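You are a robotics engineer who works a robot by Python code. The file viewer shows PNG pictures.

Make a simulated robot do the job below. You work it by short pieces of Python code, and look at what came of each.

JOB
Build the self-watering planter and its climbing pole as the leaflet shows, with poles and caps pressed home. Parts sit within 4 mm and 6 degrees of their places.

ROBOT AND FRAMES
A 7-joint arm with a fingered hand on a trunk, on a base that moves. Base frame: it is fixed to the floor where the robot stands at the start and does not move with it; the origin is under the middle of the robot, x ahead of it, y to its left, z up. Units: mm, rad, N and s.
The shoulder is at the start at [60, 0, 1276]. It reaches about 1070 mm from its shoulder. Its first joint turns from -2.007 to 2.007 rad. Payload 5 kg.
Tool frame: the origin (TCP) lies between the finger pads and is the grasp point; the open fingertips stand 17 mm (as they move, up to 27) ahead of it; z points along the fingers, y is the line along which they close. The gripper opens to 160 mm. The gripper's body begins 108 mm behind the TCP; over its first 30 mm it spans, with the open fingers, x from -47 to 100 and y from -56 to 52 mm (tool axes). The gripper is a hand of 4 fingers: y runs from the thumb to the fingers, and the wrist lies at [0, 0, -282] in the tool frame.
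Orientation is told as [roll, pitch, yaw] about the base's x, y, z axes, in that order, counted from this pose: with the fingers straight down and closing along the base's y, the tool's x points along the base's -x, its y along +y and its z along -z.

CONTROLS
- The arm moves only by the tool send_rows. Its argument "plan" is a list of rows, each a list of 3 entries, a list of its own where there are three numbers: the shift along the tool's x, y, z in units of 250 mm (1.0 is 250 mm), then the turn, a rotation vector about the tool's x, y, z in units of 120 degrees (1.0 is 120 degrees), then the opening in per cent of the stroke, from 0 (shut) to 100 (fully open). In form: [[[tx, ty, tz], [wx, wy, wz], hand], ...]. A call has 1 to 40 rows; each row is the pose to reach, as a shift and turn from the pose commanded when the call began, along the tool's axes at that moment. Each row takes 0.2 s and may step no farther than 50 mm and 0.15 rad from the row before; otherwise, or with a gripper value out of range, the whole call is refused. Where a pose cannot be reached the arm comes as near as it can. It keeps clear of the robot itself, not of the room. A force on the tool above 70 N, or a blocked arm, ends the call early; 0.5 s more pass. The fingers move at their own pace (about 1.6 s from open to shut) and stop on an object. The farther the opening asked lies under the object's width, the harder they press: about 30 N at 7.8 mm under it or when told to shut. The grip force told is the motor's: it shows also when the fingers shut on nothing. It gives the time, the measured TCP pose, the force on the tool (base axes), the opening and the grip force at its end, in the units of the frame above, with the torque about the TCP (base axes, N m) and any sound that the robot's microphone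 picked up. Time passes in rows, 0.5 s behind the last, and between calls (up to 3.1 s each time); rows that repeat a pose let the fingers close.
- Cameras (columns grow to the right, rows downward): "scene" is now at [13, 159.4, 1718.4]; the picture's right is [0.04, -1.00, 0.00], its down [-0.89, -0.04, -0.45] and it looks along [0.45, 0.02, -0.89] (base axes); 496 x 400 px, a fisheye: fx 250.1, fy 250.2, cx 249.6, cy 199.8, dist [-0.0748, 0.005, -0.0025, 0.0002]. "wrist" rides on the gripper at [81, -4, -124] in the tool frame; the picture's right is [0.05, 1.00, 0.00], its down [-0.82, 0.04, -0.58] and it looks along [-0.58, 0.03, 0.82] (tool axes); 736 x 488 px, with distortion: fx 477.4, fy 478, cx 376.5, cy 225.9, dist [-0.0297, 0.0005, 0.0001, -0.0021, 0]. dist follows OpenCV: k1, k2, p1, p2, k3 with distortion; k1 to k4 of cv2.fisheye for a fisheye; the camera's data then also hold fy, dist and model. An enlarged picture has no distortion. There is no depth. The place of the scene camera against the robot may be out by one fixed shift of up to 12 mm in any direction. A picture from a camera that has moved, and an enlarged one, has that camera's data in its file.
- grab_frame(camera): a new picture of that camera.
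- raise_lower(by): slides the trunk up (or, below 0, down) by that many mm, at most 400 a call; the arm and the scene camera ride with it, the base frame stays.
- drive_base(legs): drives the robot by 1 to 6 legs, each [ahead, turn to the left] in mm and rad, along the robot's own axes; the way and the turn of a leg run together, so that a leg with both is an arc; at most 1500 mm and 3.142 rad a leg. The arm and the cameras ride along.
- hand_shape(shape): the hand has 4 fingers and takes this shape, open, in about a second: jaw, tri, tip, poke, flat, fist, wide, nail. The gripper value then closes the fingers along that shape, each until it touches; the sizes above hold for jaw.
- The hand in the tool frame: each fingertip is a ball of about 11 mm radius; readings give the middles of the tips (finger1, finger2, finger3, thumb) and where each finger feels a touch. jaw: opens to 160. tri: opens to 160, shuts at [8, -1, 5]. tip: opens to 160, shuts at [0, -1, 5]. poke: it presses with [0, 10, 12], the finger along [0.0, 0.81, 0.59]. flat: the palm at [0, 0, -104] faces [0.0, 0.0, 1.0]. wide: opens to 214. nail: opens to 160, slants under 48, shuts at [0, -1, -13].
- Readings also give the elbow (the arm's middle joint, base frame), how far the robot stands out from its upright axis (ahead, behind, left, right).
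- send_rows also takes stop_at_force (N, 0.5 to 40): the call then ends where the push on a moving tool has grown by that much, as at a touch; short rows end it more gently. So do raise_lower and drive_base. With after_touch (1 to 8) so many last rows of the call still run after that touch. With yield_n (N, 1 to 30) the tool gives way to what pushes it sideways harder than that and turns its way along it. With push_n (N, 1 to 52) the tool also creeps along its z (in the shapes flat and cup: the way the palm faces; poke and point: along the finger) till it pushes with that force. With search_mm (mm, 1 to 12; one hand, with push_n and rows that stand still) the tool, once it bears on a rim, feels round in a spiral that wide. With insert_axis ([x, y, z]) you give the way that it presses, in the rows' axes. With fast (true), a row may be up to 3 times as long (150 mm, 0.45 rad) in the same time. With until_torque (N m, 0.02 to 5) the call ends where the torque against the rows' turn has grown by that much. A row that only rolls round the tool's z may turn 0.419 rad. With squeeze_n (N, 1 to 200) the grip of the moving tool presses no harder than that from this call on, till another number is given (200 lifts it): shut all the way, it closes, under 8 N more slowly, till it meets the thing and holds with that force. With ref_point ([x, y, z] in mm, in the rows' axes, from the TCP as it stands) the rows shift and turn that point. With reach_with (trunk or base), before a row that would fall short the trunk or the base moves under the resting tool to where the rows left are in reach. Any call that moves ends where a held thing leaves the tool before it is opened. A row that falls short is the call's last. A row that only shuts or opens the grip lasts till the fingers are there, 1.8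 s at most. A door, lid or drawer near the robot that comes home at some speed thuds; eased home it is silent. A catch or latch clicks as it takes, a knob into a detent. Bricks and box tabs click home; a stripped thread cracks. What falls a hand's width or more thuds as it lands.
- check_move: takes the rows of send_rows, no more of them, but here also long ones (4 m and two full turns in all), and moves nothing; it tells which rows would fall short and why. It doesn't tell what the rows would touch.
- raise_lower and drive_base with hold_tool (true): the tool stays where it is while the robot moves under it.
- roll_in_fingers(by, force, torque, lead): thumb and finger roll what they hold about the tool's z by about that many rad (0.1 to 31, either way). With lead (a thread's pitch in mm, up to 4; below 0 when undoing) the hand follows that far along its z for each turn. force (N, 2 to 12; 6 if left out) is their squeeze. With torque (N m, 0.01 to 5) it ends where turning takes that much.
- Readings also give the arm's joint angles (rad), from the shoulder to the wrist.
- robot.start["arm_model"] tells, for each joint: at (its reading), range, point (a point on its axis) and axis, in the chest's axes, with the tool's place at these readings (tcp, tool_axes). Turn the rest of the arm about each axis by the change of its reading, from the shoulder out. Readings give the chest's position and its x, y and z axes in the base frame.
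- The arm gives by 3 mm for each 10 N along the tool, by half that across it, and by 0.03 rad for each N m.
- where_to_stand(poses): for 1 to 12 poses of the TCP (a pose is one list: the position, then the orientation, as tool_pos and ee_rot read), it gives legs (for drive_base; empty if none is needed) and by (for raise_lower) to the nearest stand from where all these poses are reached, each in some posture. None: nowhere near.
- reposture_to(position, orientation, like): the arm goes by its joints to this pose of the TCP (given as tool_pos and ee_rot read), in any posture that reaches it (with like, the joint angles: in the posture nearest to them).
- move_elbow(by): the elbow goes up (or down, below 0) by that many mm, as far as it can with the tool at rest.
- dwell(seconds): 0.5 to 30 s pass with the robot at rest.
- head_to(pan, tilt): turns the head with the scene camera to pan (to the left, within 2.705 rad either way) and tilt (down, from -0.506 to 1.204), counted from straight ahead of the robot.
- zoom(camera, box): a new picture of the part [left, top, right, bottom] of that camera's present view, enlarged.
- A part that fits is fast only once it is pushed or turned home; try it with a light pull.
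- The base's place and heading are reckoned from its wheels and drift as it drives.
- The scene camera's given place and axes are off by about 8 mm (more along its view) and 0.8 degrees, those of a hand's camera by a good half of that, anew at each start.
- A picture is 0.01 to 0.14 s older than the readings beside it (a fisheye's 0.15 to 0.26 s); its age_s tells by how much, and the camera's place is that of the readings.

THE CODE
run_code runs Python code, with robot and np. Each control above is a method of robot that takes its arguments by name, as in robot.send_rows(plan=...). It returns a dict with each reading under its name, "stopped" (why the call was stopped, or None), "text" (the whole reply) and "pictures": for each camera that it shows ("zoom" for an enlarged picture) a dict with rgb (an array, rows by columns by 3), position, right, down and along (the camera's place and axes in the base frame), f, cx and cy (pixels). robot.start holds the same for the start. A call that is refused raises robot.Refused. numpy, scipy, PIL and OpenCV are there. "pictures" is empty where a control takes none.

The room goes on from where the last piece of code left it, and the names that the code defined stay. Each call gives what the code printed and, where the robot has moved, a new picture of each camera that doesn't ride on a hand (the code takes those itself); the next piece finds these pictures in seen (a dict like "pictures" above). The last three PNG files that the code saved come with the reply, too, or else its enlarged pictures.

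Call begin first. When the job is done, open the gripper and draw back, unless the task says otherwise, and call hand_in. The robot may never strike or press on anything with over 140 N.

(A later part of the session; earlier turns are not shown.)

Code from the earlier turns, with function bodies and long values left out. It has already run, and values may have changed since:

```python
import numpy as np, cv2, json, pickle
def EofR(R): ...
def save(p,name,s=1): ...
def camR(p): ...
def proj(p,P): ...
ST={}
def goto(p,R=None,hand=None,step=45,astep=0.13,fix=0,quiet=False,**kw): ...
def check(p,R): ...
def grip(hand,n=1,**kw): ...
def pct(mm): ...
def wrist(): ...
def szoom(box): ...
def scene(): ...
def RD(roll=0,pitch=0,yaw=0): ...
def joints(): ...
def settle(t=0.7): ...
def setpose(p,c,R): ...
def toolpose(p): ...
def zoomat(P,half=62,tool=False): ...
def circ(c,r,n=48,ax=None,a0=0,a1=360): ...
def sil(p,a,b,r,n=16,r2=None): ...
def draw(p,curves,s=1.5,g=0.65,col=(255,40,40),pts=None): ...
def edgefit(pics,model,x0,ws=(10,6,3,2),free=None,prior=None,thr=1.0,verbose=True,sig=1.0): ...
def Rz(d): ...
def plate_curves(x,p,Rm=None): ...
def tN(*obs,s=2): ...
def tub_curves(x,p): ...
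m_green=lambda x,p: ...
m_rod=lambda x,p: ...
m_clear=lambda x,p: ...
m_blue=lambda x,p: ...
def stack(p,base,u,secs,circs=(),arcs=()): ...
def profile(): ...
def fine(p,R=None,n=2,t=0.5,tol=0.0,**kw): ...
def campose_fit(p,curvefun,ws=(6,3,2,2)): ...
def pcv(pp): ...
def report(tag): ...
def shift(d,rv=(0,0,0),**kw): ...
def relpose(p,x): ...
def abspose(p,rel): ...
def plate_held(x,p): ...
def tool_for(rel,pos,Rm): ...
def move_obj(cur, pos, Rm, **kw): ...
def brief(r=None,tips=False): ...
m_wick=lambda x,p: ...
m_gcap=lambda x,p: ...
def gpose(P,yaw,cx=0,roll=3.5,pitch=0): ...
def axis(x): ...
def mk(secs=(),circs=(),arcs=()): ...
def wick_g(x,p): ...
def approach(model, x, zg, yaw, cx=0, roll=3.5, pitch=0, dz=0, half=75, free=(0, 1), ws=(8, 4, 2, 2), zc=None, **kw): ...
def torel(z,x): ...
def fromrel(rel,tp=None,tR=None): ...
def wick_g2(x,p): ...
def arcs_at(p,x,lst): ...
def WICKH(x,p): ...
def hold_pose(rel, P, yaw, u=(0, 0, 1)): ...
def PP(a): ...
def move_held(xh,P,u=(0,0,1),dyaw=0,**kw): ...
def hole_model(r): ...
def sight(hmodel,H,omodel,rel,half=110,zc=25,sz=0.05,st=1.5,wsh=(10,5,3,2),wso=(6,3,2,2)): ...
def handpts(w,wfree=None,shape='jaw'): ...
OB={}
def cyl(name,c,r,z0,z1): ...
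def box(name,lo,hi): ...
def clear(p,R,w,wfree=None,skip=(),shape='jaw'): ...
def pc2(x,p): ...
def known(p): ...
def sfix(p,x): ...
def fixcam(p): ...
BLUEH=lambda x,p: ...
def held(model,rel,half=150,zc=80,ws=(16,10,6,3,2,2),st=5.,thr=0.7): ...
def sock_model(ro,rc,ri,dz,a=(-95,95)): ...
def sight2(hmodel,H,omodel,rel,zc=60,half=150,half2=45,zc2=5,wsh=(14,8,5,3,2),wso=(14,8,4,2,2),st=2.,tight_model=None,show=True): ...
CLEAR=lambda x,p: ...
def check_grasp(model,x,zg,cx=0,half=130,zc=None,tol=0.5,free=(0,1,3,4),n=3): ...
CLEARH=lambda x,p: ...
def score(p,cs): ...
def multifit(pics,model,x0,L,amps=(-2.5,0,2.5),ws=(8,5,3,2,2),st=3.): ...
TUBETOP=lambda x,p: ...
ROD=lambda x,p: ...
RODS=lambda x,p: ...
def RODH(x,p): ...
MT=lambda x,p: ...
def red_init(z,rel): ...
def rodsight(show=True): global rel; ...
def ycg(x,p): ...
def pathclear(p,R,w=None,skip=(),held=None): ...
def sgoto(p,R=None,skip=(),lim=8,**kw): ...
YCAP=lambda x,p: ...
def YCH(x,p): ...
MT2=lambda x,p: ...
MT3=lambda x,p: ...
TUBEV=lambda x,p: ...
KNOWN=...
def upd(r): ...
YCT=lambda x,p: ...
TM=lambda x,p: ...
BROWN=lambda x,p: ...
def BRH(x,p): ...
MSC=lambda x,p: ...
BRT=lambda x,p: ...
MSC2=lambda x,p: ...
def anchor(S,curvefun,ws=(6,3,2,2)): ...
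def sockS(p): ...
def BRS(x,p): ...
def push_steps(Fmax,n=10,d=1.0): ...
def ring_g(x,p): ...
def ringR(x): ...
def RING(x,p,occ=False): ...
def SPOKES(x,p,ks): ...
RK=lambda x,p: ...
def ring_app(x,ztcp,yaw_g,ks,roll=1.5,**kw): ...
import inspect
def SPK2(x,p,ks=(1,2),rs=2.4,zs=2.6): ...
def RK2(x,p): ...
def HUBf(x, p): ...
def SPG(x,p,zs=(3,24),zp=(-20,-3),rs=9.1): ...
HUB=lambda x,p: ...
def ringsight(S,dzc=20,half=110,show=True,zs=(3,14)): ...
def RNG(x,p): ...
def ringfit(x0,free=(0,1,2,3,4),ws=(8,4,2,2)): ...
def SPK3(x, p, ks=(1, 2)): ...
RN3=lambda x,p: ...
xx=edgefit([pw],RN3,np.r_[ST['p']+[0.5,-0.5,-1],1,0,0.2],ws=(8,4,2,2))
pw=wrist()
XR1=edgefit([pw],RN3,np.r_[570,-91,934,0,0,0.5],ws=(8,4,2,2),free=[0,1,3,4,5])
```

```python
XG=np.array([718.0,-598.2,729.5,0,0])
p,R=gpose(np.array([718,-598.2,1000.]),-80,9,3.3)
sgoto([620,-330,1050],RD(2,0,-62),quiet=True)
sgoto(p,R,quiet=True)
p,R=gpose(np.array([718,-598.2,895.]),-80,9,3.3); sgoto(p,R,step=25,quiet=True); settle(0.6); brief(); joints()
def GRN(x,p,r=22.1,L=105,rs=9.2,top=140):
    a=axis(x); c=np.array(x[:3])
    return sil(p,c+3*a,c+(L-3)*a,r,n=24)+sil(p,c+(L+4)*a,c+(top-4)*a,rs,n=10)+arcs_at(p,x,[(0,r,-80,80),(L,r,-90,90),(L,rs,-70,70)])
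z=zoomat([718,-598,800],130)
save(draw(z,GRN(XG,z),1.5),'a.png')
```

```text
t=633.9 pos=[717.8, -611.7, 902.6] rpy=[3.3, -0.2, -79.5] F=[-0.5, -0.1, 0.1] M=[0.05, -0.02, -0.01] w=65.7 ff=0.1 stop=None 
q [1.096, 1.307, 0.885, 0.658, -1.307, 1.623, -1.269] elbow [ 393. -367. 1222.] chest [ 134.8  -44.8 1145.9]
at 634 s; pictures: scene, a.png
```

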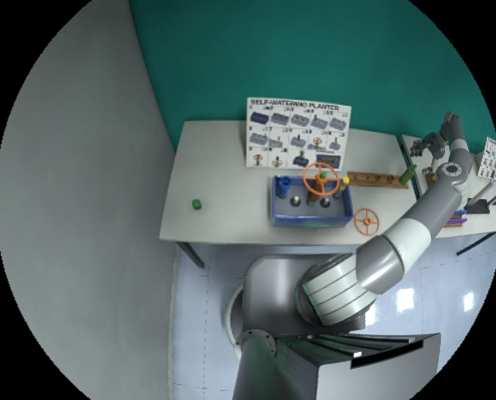

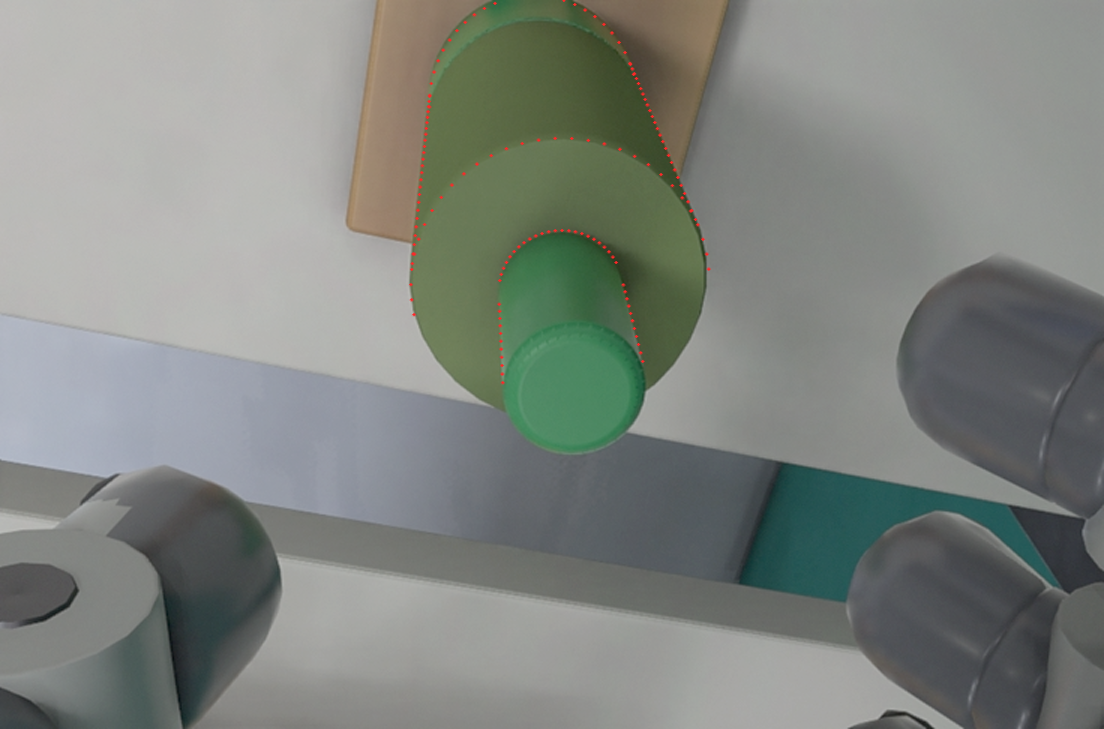

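```python
import dis
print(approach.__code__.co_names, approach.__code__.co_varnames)
o=approach(GRN,XG,88,-80,cx=9,roll=3.3,dz=35,half=130,zc=70,step=15); print(type(o),len(o))
```

```text
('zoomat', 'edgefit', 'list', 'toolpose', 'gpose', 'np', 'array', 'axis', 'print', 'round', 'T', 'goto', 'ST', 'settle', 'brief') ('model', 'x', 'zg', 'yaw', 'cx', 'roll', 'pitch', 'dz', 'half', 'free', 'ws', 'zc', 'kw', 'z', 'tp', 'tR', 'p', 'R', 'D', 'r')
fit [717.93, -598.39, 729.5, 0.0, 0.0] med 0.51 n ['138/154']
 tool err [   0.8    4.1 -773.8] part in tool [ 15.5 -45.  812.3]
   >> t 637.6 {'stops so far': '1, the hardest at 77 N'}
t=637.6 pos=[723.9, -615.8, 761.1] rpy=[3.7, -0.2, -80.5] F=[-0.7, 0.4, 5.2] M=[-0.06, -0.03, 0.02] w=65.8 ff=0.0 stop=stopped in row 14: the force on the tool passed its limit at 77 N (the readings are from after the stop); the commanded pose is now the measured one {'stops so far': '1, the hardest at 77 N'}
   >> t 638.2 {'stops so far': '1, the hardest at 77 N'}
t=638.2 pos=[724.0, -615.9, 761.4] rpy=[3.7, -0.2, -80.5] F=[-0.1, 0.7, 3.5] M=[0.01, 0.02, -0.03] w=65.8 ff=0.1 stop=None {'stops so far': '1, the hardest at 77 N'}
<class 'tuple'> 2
at 638 s; hardest force stop 77 N; pictures: scene, 979_zoom.png
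```

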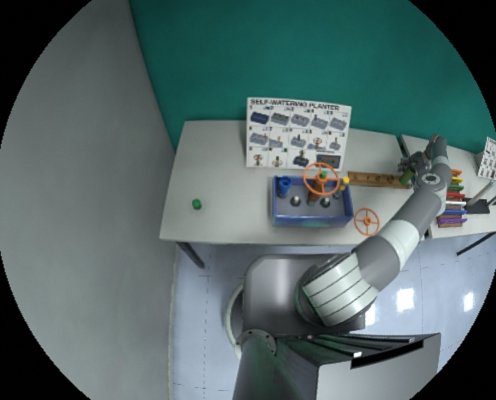

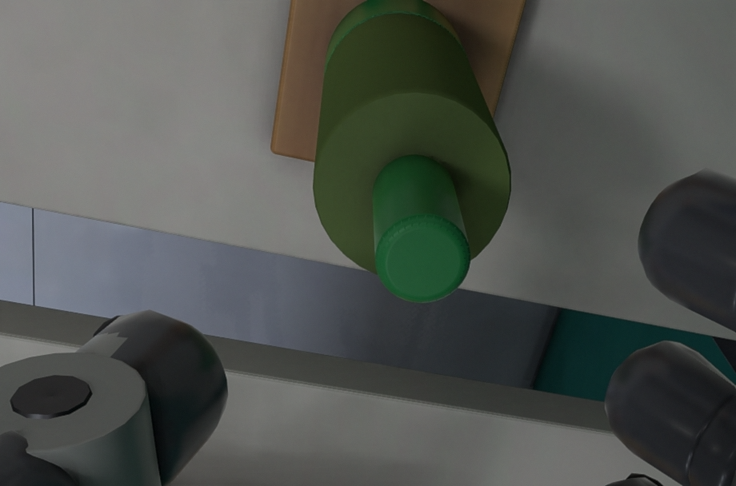

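```python
settle(0.5); brief(tips=True)
pw=wrist(); save(pw,'a.png',1.5)
sz=szoom([340,110,496,235]); save(sz,'b.png',1.3)
```

```text
>> t 638.7 {'stops so far': '1, the hardest at 77 N'}
t=638.7 pos=[723.9, -615.8, 761.4] rpy=[3.7, -0.2, -80.5] F=[-0.7, 0.2, 3.4] M=[-0.0, -0.01, 0.01] w=65.8 ff=0.0 stop=None tips=[[30.8, 42.8, 5.9], [-0.1, 43.2, 6.0], [-29.7, 42.7, 5.3], [0.8, -46.3, 4.3]] {'stops so far': '1, the hardest at 77 N'}
at 639 s; pictures: scene, a.png, b.png
```

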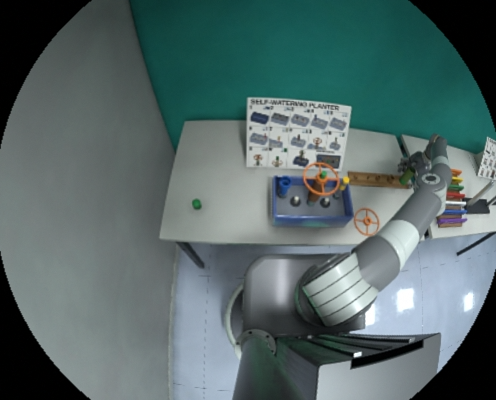

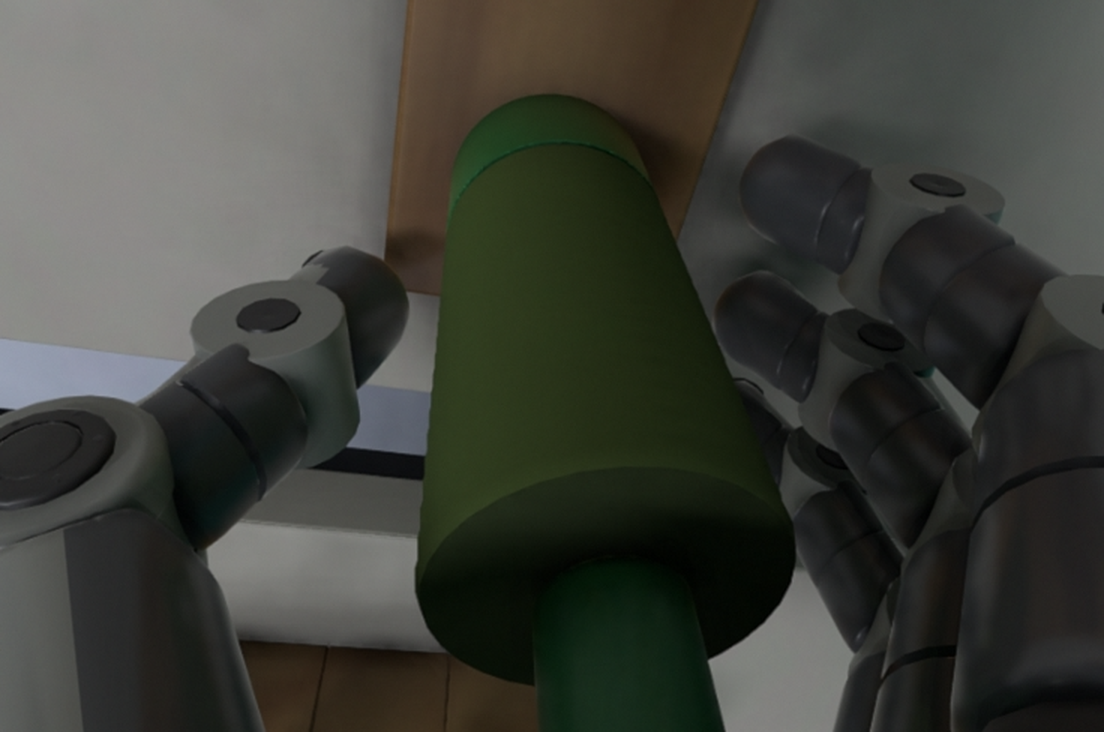

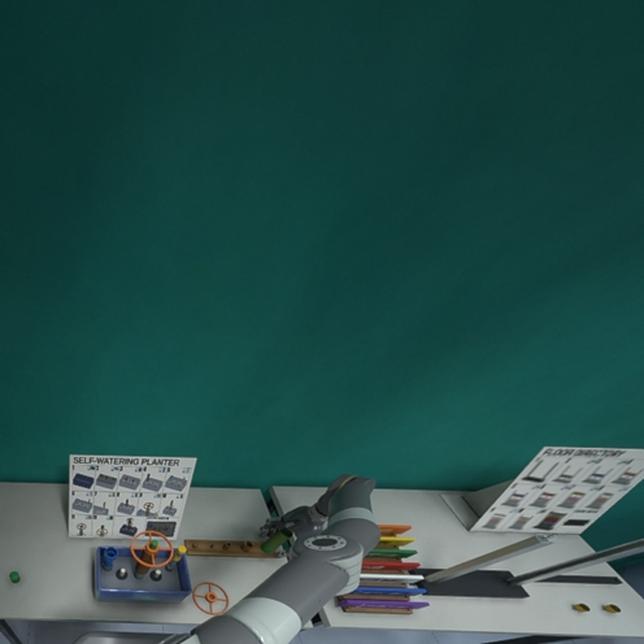

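```python
KNOWN=set(KNOWN)|{'stops so far'}
_goto0=goto
def goto(p,R=None,*a,**kw):
    p=np.array(p,float); assert p[2]>712,('target under the table',p)
    if p[2]<ST['p'][2]-25 and p[2]<1120 and 'stop_at_force' not in kw and not kw.pop('ok',False):
        c=pathclear(p,ST['R'] if R is None else R,max(ST['hand'],kw.get('hand') or 0)*1.6,())
        assert c[1]>2,('long way down, too close',c)
    kw.pop('ok',None)
    return _goto0(p,R,*a,**kw)
goto(ST['p']+[-2,4,20],ST['R'],step=5,quiet=True); brief()
goto(ST['p']+[-2,4,70],ST['R'],step=15,quiet=True); settle(0.6); brief()
z=zoomat([718,-598,790],160)
xg=edgefit([z],GRN,XG,ws=(10,6,4,2,2),free=[0,1,3,4])
save(draw(z,GRN(xg,z),1.5),'a.png')
```

```text
t=640.2 pos=[720.1, -610.8, 779.2] rpy=[3.6, -0.2, -80.4] F=[-0.8, -0.2, -0.2] M=[-0.02, 0.01, 0.04] w=65.8 ff=0.1 stop=None {'stops so far': '1, the hardest at 77 N'}
t=642.2 pos=[717.0, -606.2, 848.6] rpy=[3.6, -0.2, -80.4] F=[-0.1, 0.3, -0.0] M=[0.03, -0.04, 0.0] w=65.8 ff=0.1 stop=None {'stops so far': '1, the hardest at 77 N'}
fit [717.81, -598.12, 729.5, 0.29, -0.37] med 0.3 n ['152/154']
at 642 s; pictures: scene, a.png
```

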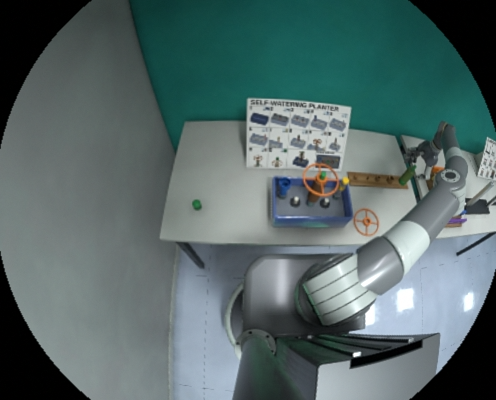

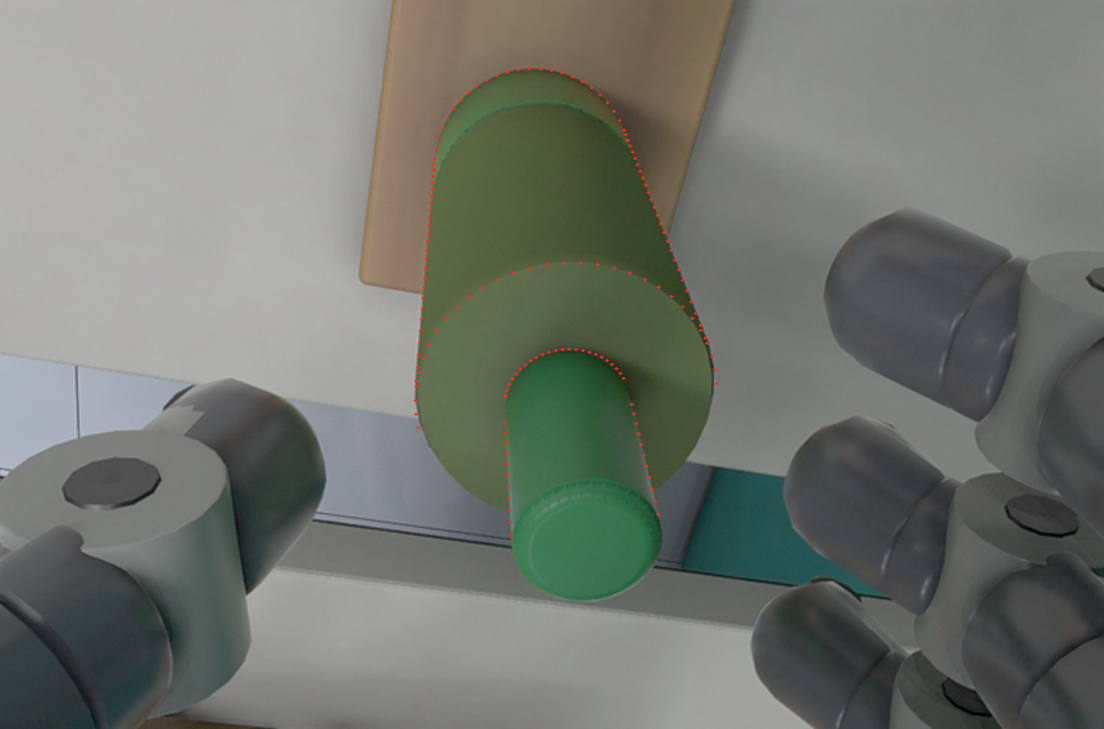

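```python
def trim_to(P,yaw,cx,roll,pic,**kw):
    tp,tR=toolpose(pic); p,R=gpose(np.array(P,float),yaw,cx,roll); d=p-tp; print(' move',d.round(1)); assert np.linalg.norm(d)<70
    r=goto(ST['p']+d,R@tR.T@ST['R'],quiet=True,**kw); settle(0.5); brief()
XG=np.r_[xg[:3],0,0]
trim_to([XG[0],XG[1],817],-80,9,3.3,z,step=5,stop_at_force=4)
z=zoomat([718,-598,790],170)
xg=edgefit([z],GRN,XG,ws=(10,6,4,2,2),free=[0,1])
tp,tR=toolpose(z); print('axis in tool',tR.T@(np.r_[xg[:2],817]-tp))
save(draw(z,GRN(xg,z),1.5),'a.png')
```

```text
move [  1.1  -0.3 -27.1]
t=644.2 pos=[718.7, -606.7, 823.5] rpy=[3.5, -0.1, -80.0] F=[0.2, 0.1, 0.2] M=[0.01, -0.01, 0.01] w=65.8 ff=0.1 stop=None {'stops so far': '1, the hardest at 77 N'}
fit [718.24, -598.61, 729.5, 0.0, 0.0] med 0.75 n ['137/154']
axis in tool [ 8.18 -0.39  6.06]
at 644 s; pictures: scene, a.png
```

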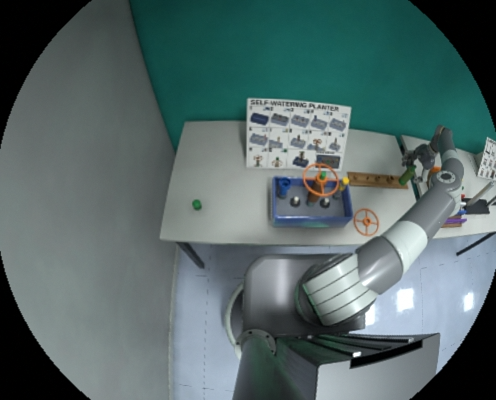

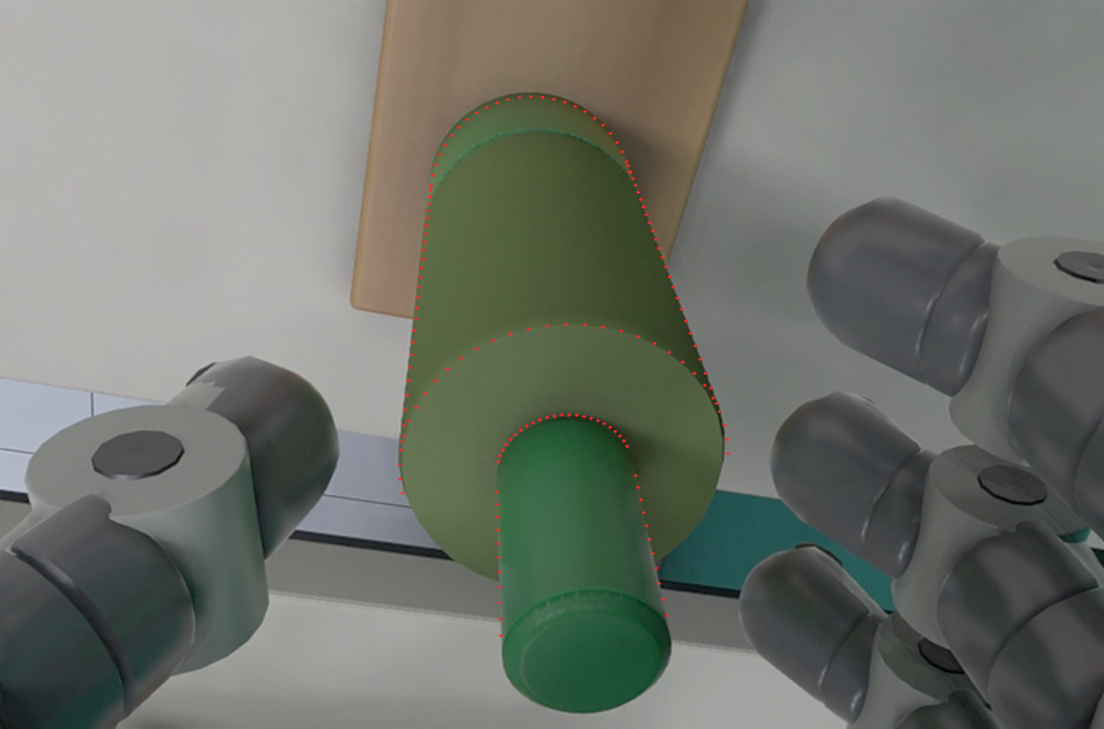

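```python
grip(pct(49),n=3); brief(tips=True)
grip(pct(10),n=4,squeeze_n=18); settle(1.0); brief(tips=True)
z=zoomat([718,-598,790],170)
xg=edgefit([z],GRN,xg,ws=(10,6,4,2,2),free=[0,1,3,4])
save(draw(z,GRN(xg,z),1.5),'a.png')
```

```text
t=645.6 pos=[718.7, -606.7, 823.6] rpy=[3.5, -0.1, -80.0] F=[-0.1, -0.1, -0.1] M=[-0.01, -0.02, -0.02] w=49.7 ff=0.0 stop=None tips=[[30.0, 34.6, 5.3], [-1.0, 35.1, 5.6], [-28.9, 34.9, 5.6], [0.4, -36.6, 3.4]] {'stops so far': '1, the hardest at 77 N'}
t=645.6 pos=[718.7, -606.7, 823.6] rpy=[3.5, -0.1, -80.0] F=[-0.1, -0.1, -0.1] M=[-0.01, -0.02, -0.02] w=49.7 ff=0.0 stop=None tips=[[30.0, 34.6, 5.3], [-1.0, 35.1, 5.6], [-28.9, 34.9, 5.6], [0.4, -36.6, 3.4]] {'stops so far': '1, the hardest at 77 N'}
t=647.0 pos=[718.7, -606.7, 823.4] rpy=[3.5, -0.1, -80.0] F=[0.1, -0.1, 0.3] M=[-0.01, -0.01, -0.01] w=32.9 ff=12.7 stop=None tips=[[30.1, 24.2, 6.4], [-0.4, 30.2, 6.8], [-30.2, 19.0, 4.6], [0.3, -28.4, 4.3]] {'touch': [[23.8, 18.0, 5.3], [2.6, 23.4, 6.2], None, [3.4, -19.3, 4.0]], 'stops so far': '1, the hardest at 77 N'}
t=648.0 pos=[718.7, -606.7, 823.5] rpy=[3.5, -0.1, -80.0] F=[0.1, 0.3, 0.0] M=[-0.02, 0.02, 0.03] w=32.4 ff=13.1 stop=None tips=[[30.1, 24.2, 6.4], [-0.4, 30.2, 6.8], [-30.2, 19.0, 4.6], [0.3, -28.4, 4.3]] {'touch': [[24.1, 18.5, 5.2], [2.9, 22.5, 6.4], None, [4.6, -20.2, 3.4]], 'stops so far': '1, the hardest at 77 N'}
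fit [717.91, -597.56, 729.5, 0.67, -1.03] med 0.71 n ['95/154']
at 648 s; pictures: scene, a.png
```

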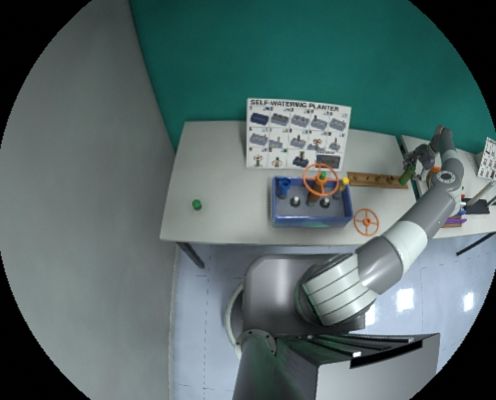

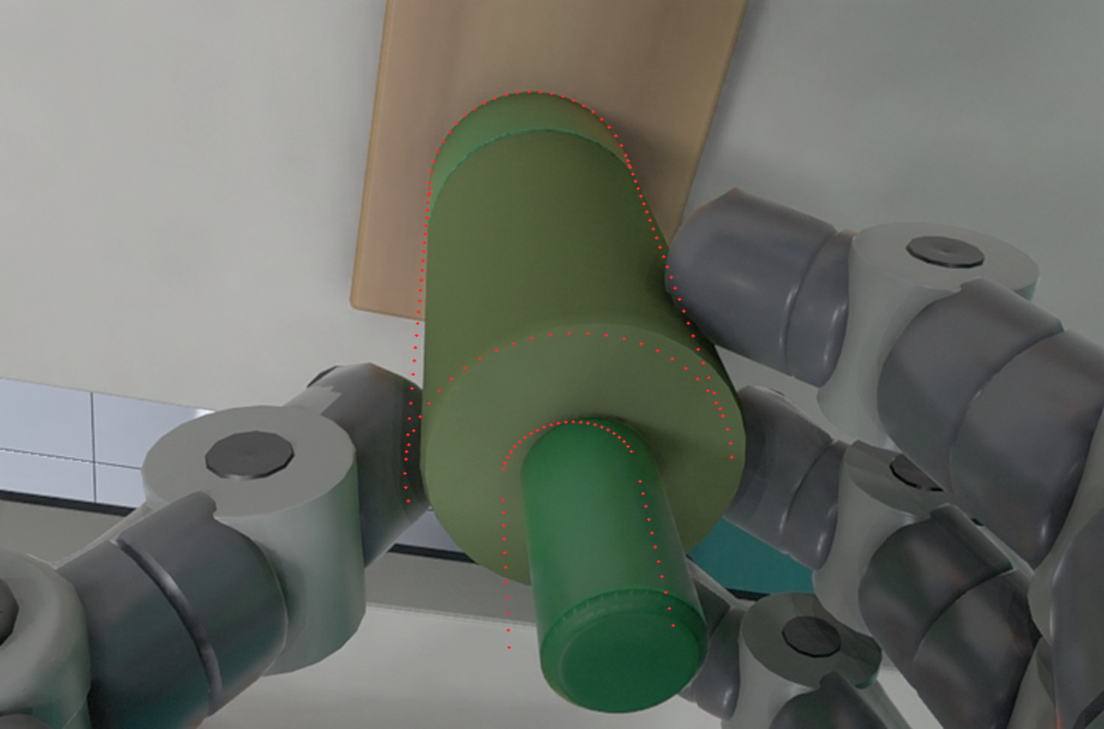

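```python
xg=edgefit([z],GRN,np.r_[718,-598.2,729.5,1.7,0.2],ws=(14,10,6,4,2,2),free=[0,1,3,4])
relG=torel(z,xg); print(relG)
r=goto(ST['p']+[-0.5,0,10],ST['R'],step=2.5,quiet=True,stop_at_force=5); settle(0.5); brief(tips=True)
xh,z=held(GRN,relG,half=170,zc=60); print(torel(z,xh))
save(draw(z,GRN(xh,z),1.5),'a.png')
```

```text
fit [717.76, -597.63, 729.5, 1.93, -0.1] med 0.47 n ['149/154']
(array([ 9.42, -6.14, 93.37]), array([-0.01,  0.09, -1.  ]))
t=649.9 pos=[719.2, -606.8, 832.2] rpy=[3.5, -0.1, -80.0] F=[0.3, 0.1, -0.3] M=[0.02, -0.01, 0.03] w=32.5 ff=12.1 stop=None tips=[[30.1, 24.2, 6.4], [-0.4, 30.2, 6.8], [-30.2, 19.0, 4.6], [0.3, -28.4, 4.3]] {'touch': [[24.6, 18.3, 5.2], [2.7, 23.4, 5.8], None, [3.9, -19.6, 4.1]], 'stops so far': '1, the hardest at 77 N'}
fit [717.5, -597.78, 739.09, 1.99, -0.04] med 0.48 n ['150/154']
(array([ 9.35, -6.19, 93.37]), array([-0.01,  0.1 , -1.  ]))
at 650 s; pictures: scene, a.png
```

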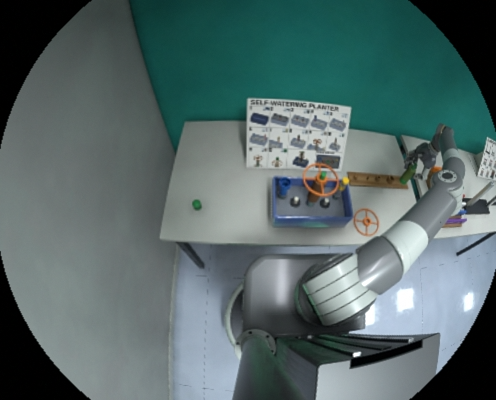

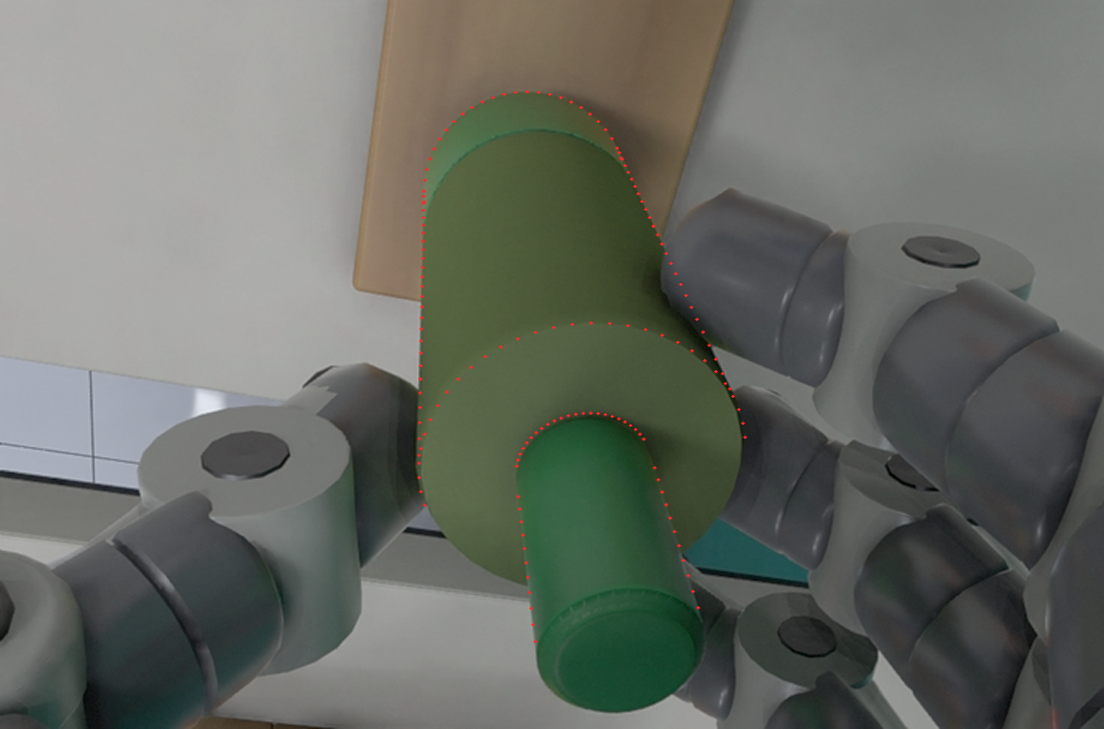

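```python
r=goto(ST['p']+[0,0,35],ST['R'],step=4,quiet=True,stop_at_force=4); brief()
assert r['stopped'] is None
r=goto(ST['p']+[0,0,40],ST['R'],step=15,quiet=True); settle(1.0); brief(tips=True)
xh,z=held(GRN,relG,half=170,zc=60); relG=torel(z,xh); print(relG)
save(draw(z,GRN(xh,z),1.5),'a.png')
p,R=hold_pose(relG,[569.5,-91,1000],-80); print(p,np.degrees(EofR(R)),check(p,R)[:40])
```

```text
t=652.2 pos=[720.0, -606.7, 868.9] rpy=[3.5, -0.2, -80.0] F=[0.0, 0.4, -1.5] M=[0.0, 0.01, -0.01] w=31.0 ff=17.9 stop=None {'stops so far': '1, the hardest at 77 N'}
t=654.2 pos=[719.3, -606.6, 906.5] rpy=[3.5, -0.1, -80.0] F=[-0.0, -0.0, -0.4] M=[-0.02, -0.0, 0.01] w=30.7 ff=18.1 stop=None tips=[[29.2, 22.7, 5.9], [-0.4, 30.2, 6.8], [-28.9, 16.4, 4.3], [-0.6, -27.9, 4.2]] {'touch': [[24.0, 18.0, 5.3], [3.1, 22.7, 5.9], None, [4.2, -19.1, 4.1]], 'stops so far': '1, the hardest at 77 N'}
fit [718.15, -597.18, 813.09, 1.69, -0.18] med 0.44 n ['151/154']
(array([ 9.45, -5.5 , 93.41]), array([-0.01,  0.09, -1.  ]))
[ 568.08  -99.97 1093.61] [  5.18  -0.53 -80.02] every row is in reach
fingertips at the
at 654 s; pictures: scene, a.png
```

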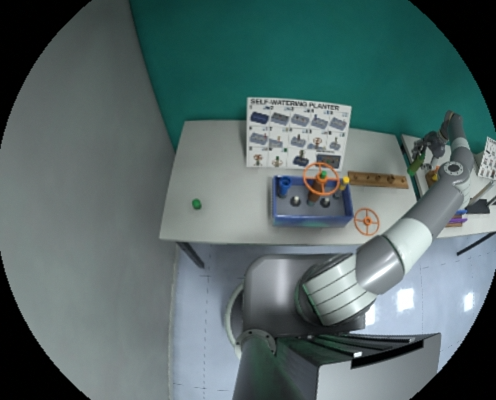

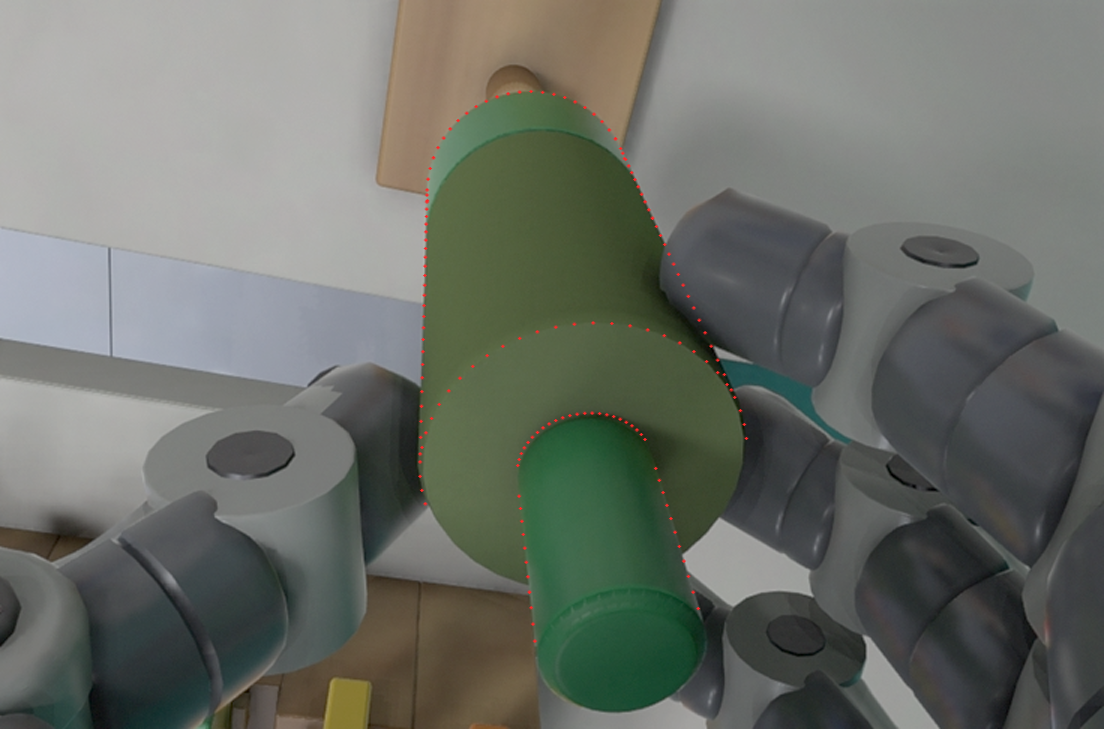

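```python
p,R=hold_pose(relG,[569.5,-91,1015],-80)
goto([690,-540,1050],R,step=30,quiet=True)
goto([620,-330,1110],R,step=35,quiet=True); joints()
goto(p,R,step=30,quiet=True); settle(0.7); brief(tips=True); joints()
xh,z=held(GRN,relG,half=200,zc=30); relG=torel(z,xh); print(relG)
save(draw(z,GRN(xh,z)+RN3(XR1,z),1.5),'a.png')
```

```text
q [1.665, 0.564, 1.382, 1.791, -0.962, 1.41, -0.717] elbow [ 214. -259. 1471.] chest [ 134.   -43.4 1145.8]
t=660.4 pos=[566.6, -99.0, 1110.2] rpy=[5.3, -0.3, -80.0] F=[0.3, 0.1, -0.8] M=[-0.0, -0.01, -0.01] w=31.3 ff=12.9 stop=None tips=[[29.9, 22.5, 6.0], [-0.4, 30.2, 6.8], [-30.2, 18.7, 4.1], [-0.6, -27.9, 4.2]] {'touch': [[24.1, 17.5, 4.9], [3.0, 23.8, 6.6], None, [3.7, -19.3, 5.0]], 'stops so far': '1, the hardest at 77 N'}
q [1.766, 0.621, 1.974, 2.189, -1.033, 1.415, -0.091] elbow [ 188. -260. 1470.] chest [ 133.2  -43.6 1147.2]
fit [569.7, -90.6, 1016.9, -0.92, 0.37] med 0.56 n ['151/154']
(array([ 8.56, -4.84, 93.48]), array([ 0.  ,  0.08, -1.  ]))
at 660 s; pictures: scene, a.png
```

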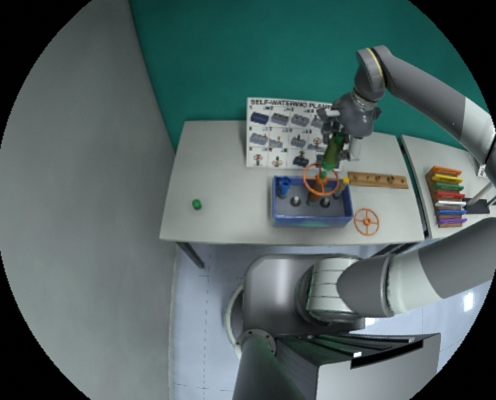

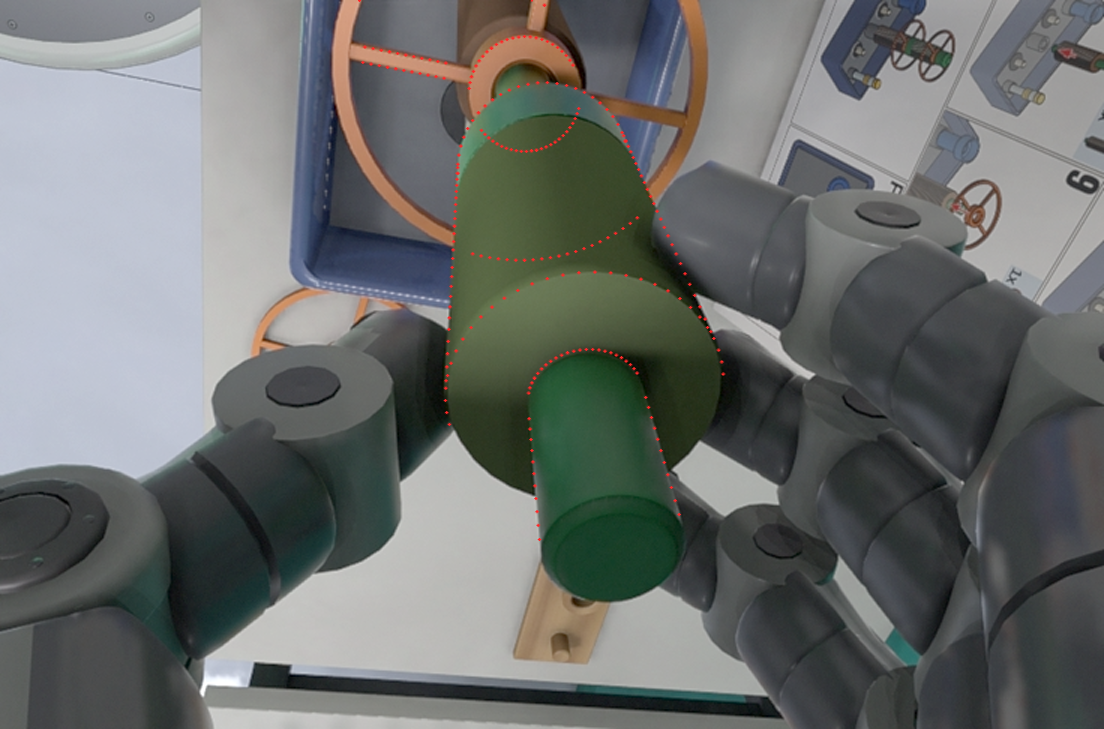

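```python
zz=zoomat([569,-91,975],95)
def HT(x,p):   # hub top + ring rim, seen past the held pole
    c=np.array(x[:3]);I=np.eye(3); v=p['position']-c; a=np.degrees(np.arctan2(v[1],v[0]))
    return [circ(c+[0,0,14],18,30,I,a-95,a+95),circ(c+[0,0,14],11.33,24,I,a-80,a+80)]
def RIM(x,p):
    c=np.array(x[:3]);I=np.eye(3); v=p['position']-c; a=np.degrees(np.arctan2(v[1],v[0]))
    return [circ(c+[0,0,5.8],56.8,24,I,a+20,a+80),circ(c+[0,0,5.8],56.8,24,I,a-80,a-20),circ(c+[0,0,5.8],61.9,20,I,a+90,a+135),circ(c+[0,0,5.8],61.9,20,I,a-135,a-90)]
ht=edgefit([zz],HT,np.r_[569,-91,934.],ws=(12,8,4,2,2),free=[0,1],thr=0.7)
rm=edgefit([zz],RIM,np.r_[569,-91,934.],ws=(12,8,4,2,2),free=[0,1],thr=0.7)
x0=fromrel(relG,*toolpose(zz)); GB=lambda x,p: sil(p,np.array(x[:3])+2*axis(x),np.array(x[:3])+45*axis(x),22.1,n=16)+arcs_at(p,x,[(0,22.1,-80,80)])
gb=edgefit([zz],GB,x0,ws=(12,8,4,2,2),free=[0,1],thr=0.7)
save(draw(zz,HT(ht,zz)+RIM(rm,zz)+GB(gb,zz),1.5),'a.png')
sc=scene(); u,v=proj(sc,[569,-91,1000])[0]; sz=szoom([u-42,v-34,u+42,v+34]); save(draw(sz,GRN(xh,sz)+RN3(XR1,sz),1.8),'b.png')
```

```text
fit [569.26, -90.6, 934.0] med 0.46 n ['55/56']
fit [568.92, -89.95, 934.0] med 0.65 n ['51/92']
fit [569.88, -90.67, 1016.9, -0.92, 0.37] med 0.38 n ['60/61']
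at 660 s; pictures: a.png, b.png
```

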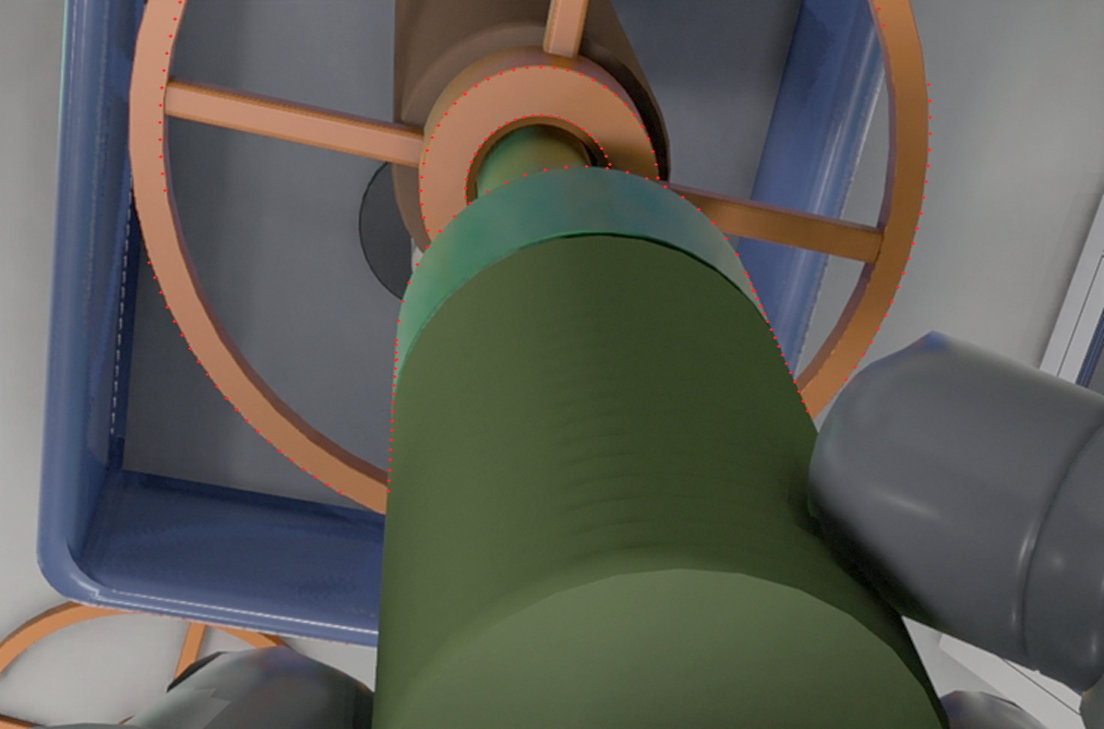

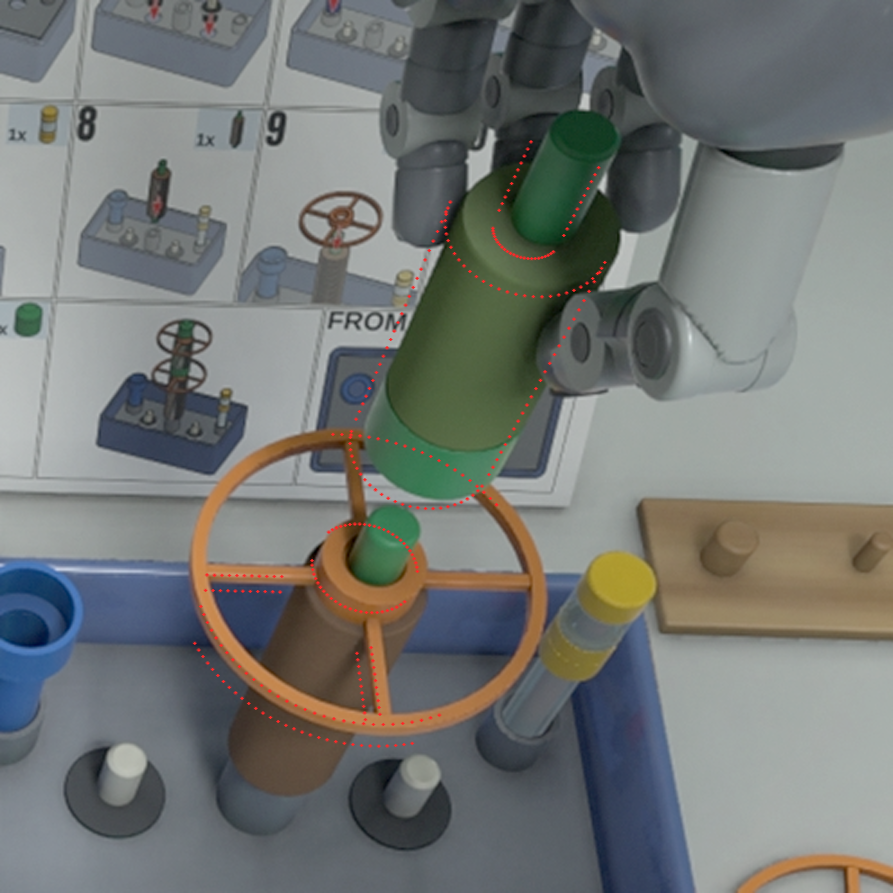

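```python
tp,tR=toolpose(zz)
move_held(np.r_[gb[:3],xh[3:5]],[569.2,-90.5,977],tp=tp,step=8,stop_at_force=3); settle(0.6); brief()
def gsight():
    global relG
    xh,z=held(GRN,relG,half=200,zc=30,ws=(8,4,2,2)); relG=torel(z,xh)
    zz=zoomat([569,-91,960],115); setpose(zz,z['position'],camR(z))
    rm=edgefit([zz],RIM,np.r_[569,-91,934.],ws=(12,8,4,2,2),free=[0,1],thr=0.7)
    gb=edgefit([zz],GB,xh,ws=(8,4,2,2),free=[0,1],thr=0.7)
    print(' base-ring',(gb[:3]-rm).round(2),'tilt',xh[3:5].round(2))
    save(draw(zz,RIM(rm,zz)+GB(gb,zz),1.5),'a.png')
    return gb,rm,toolpose(z)[0]
gb,rm,tp=gsight()
sc=scene(); u,v=proj(sc,[569,-91,980])[0]; sz=szoom([u-40,v-35,u+42,v+33]); save(sz,'b.png',1.8)
```

```text
t=663.0 pos=[568.7, -97.9, 1070.9] rpy=[4.9, 0.1, -79.9] F=[0.1, 0.0, -0.8] M=[-0.01, 0.03, -0.02] w=31.2 ff=12.9 stop=None {'stops so far': '1, the hardest at 77 N'}
fit [571.12, -89.35, 976.83, -0.62, 0.2] med 0.5 n ['151/154']
fit [570.62, -89.09, 934.0] med 0.18 n ['39/92']
fit [571.2, -89.31, 976.83, -0.62, 0.2] med 0.41 n ['61/61']
 base-ring [ 0.58 -0.22 42.83] tilt [-0.62  0.2 ]
at 663 s; pictures: scene, a.png, b.png
```

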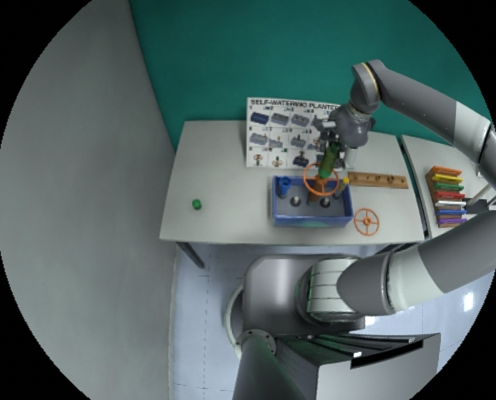

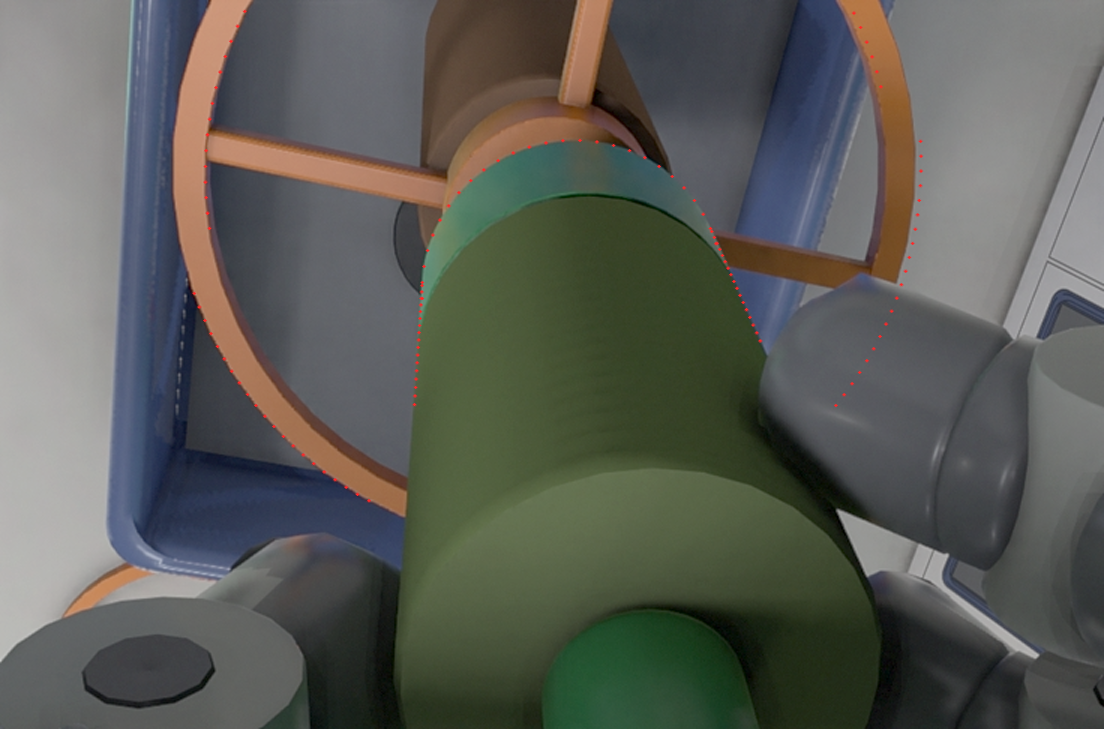

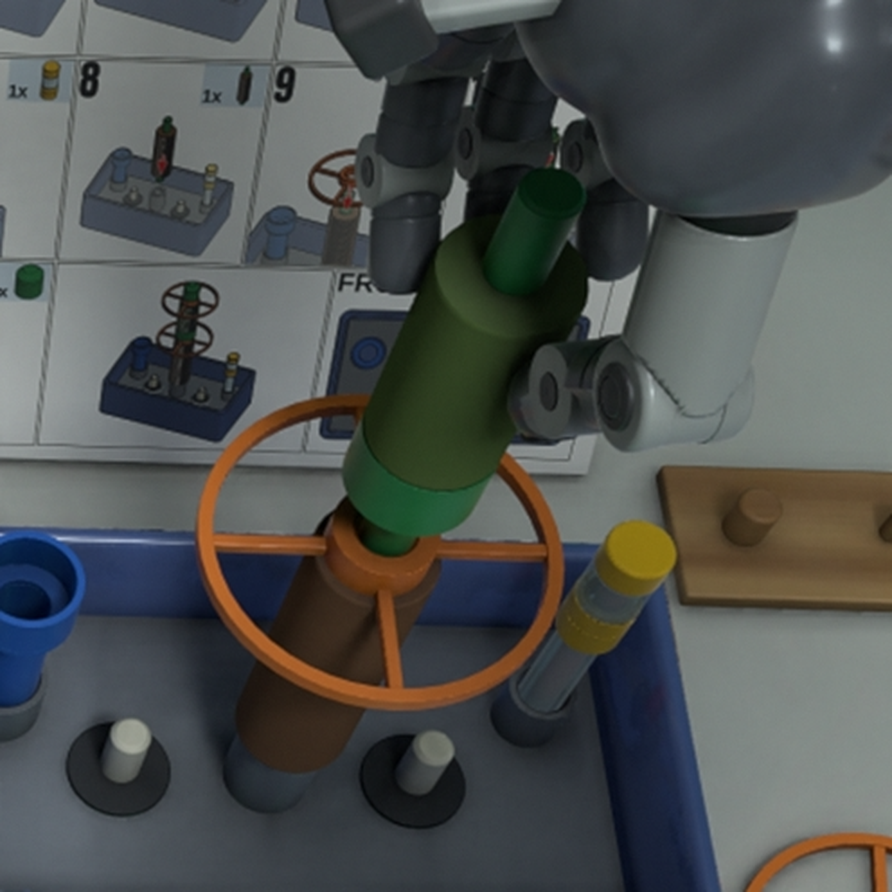

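```python
def RIM(x,p):
    c=np.array(x[:3]);I=np.eye(3); v=p['position']-c; a=np.degrees(np.arctan2(v[1],v[0])); k=x[3] if len(x)>3 else 0
    return [circ(c+[0,0,5.4],56+k,14,I,a+45,a+78),circ(c+[0,0,5.4],56+k,14,I,a-78,a-45),circ(c+[0,0,5.4],61+k,20,I,a+85,a+135),circ(c+[0,0,5.4],61+k,8,I,a-100,a-82)]
def BRN(x,p):
    c=np.array(x[:3]);I=np.eye(3); v=p['position']-c; a=np.degrees(np.arctan2(v[1],v[0]))
    return [circ(c+[0,0,14],18,16,I,a-45,a+55)]+sil(p,c+[0,0,-70],c+[0,0,-10],22.1,n=14)
zz=zoomat([569,-91,940],115); tpz,tRz=toolpose(zz)
rm=edgefit([zz],RIM,np.r_[569.6,-89.6,934.,0],ws=(12,8,4,2,2),free=[0,1,3],thr=0.7)
bn=edgefit([zz],BRN,rm[:3],ws=(6,4,2,2),free=[0,1],thr=0.7)
gb=edgefit([zz],GB,fromrel(relG,tpz,tRz),ws=(8,4,2,2),free=[0,1],thr=0.7)
print(gb[:3]-rm[:3],gb[:3]-bn)
save(draw(zz,RIM(rm,zz)+GB(gb,zz)+BRN(bn,zz),1.5),'a.png')
```

```text
fit [570.24, -89.51, 934.0, 0.48] med 0.15 n ['51/60']
fit [570.1, -89.3, 934.0] med 0.5 n ['47/47']
fit [571.21, -89.3, 976.83, -0.62, 0.2] med 0.4 n ['61/61']
[ 0.97  0.21 42.83] [ 1.1   0.   42.83]
at 663 s; pictures: a.png
```

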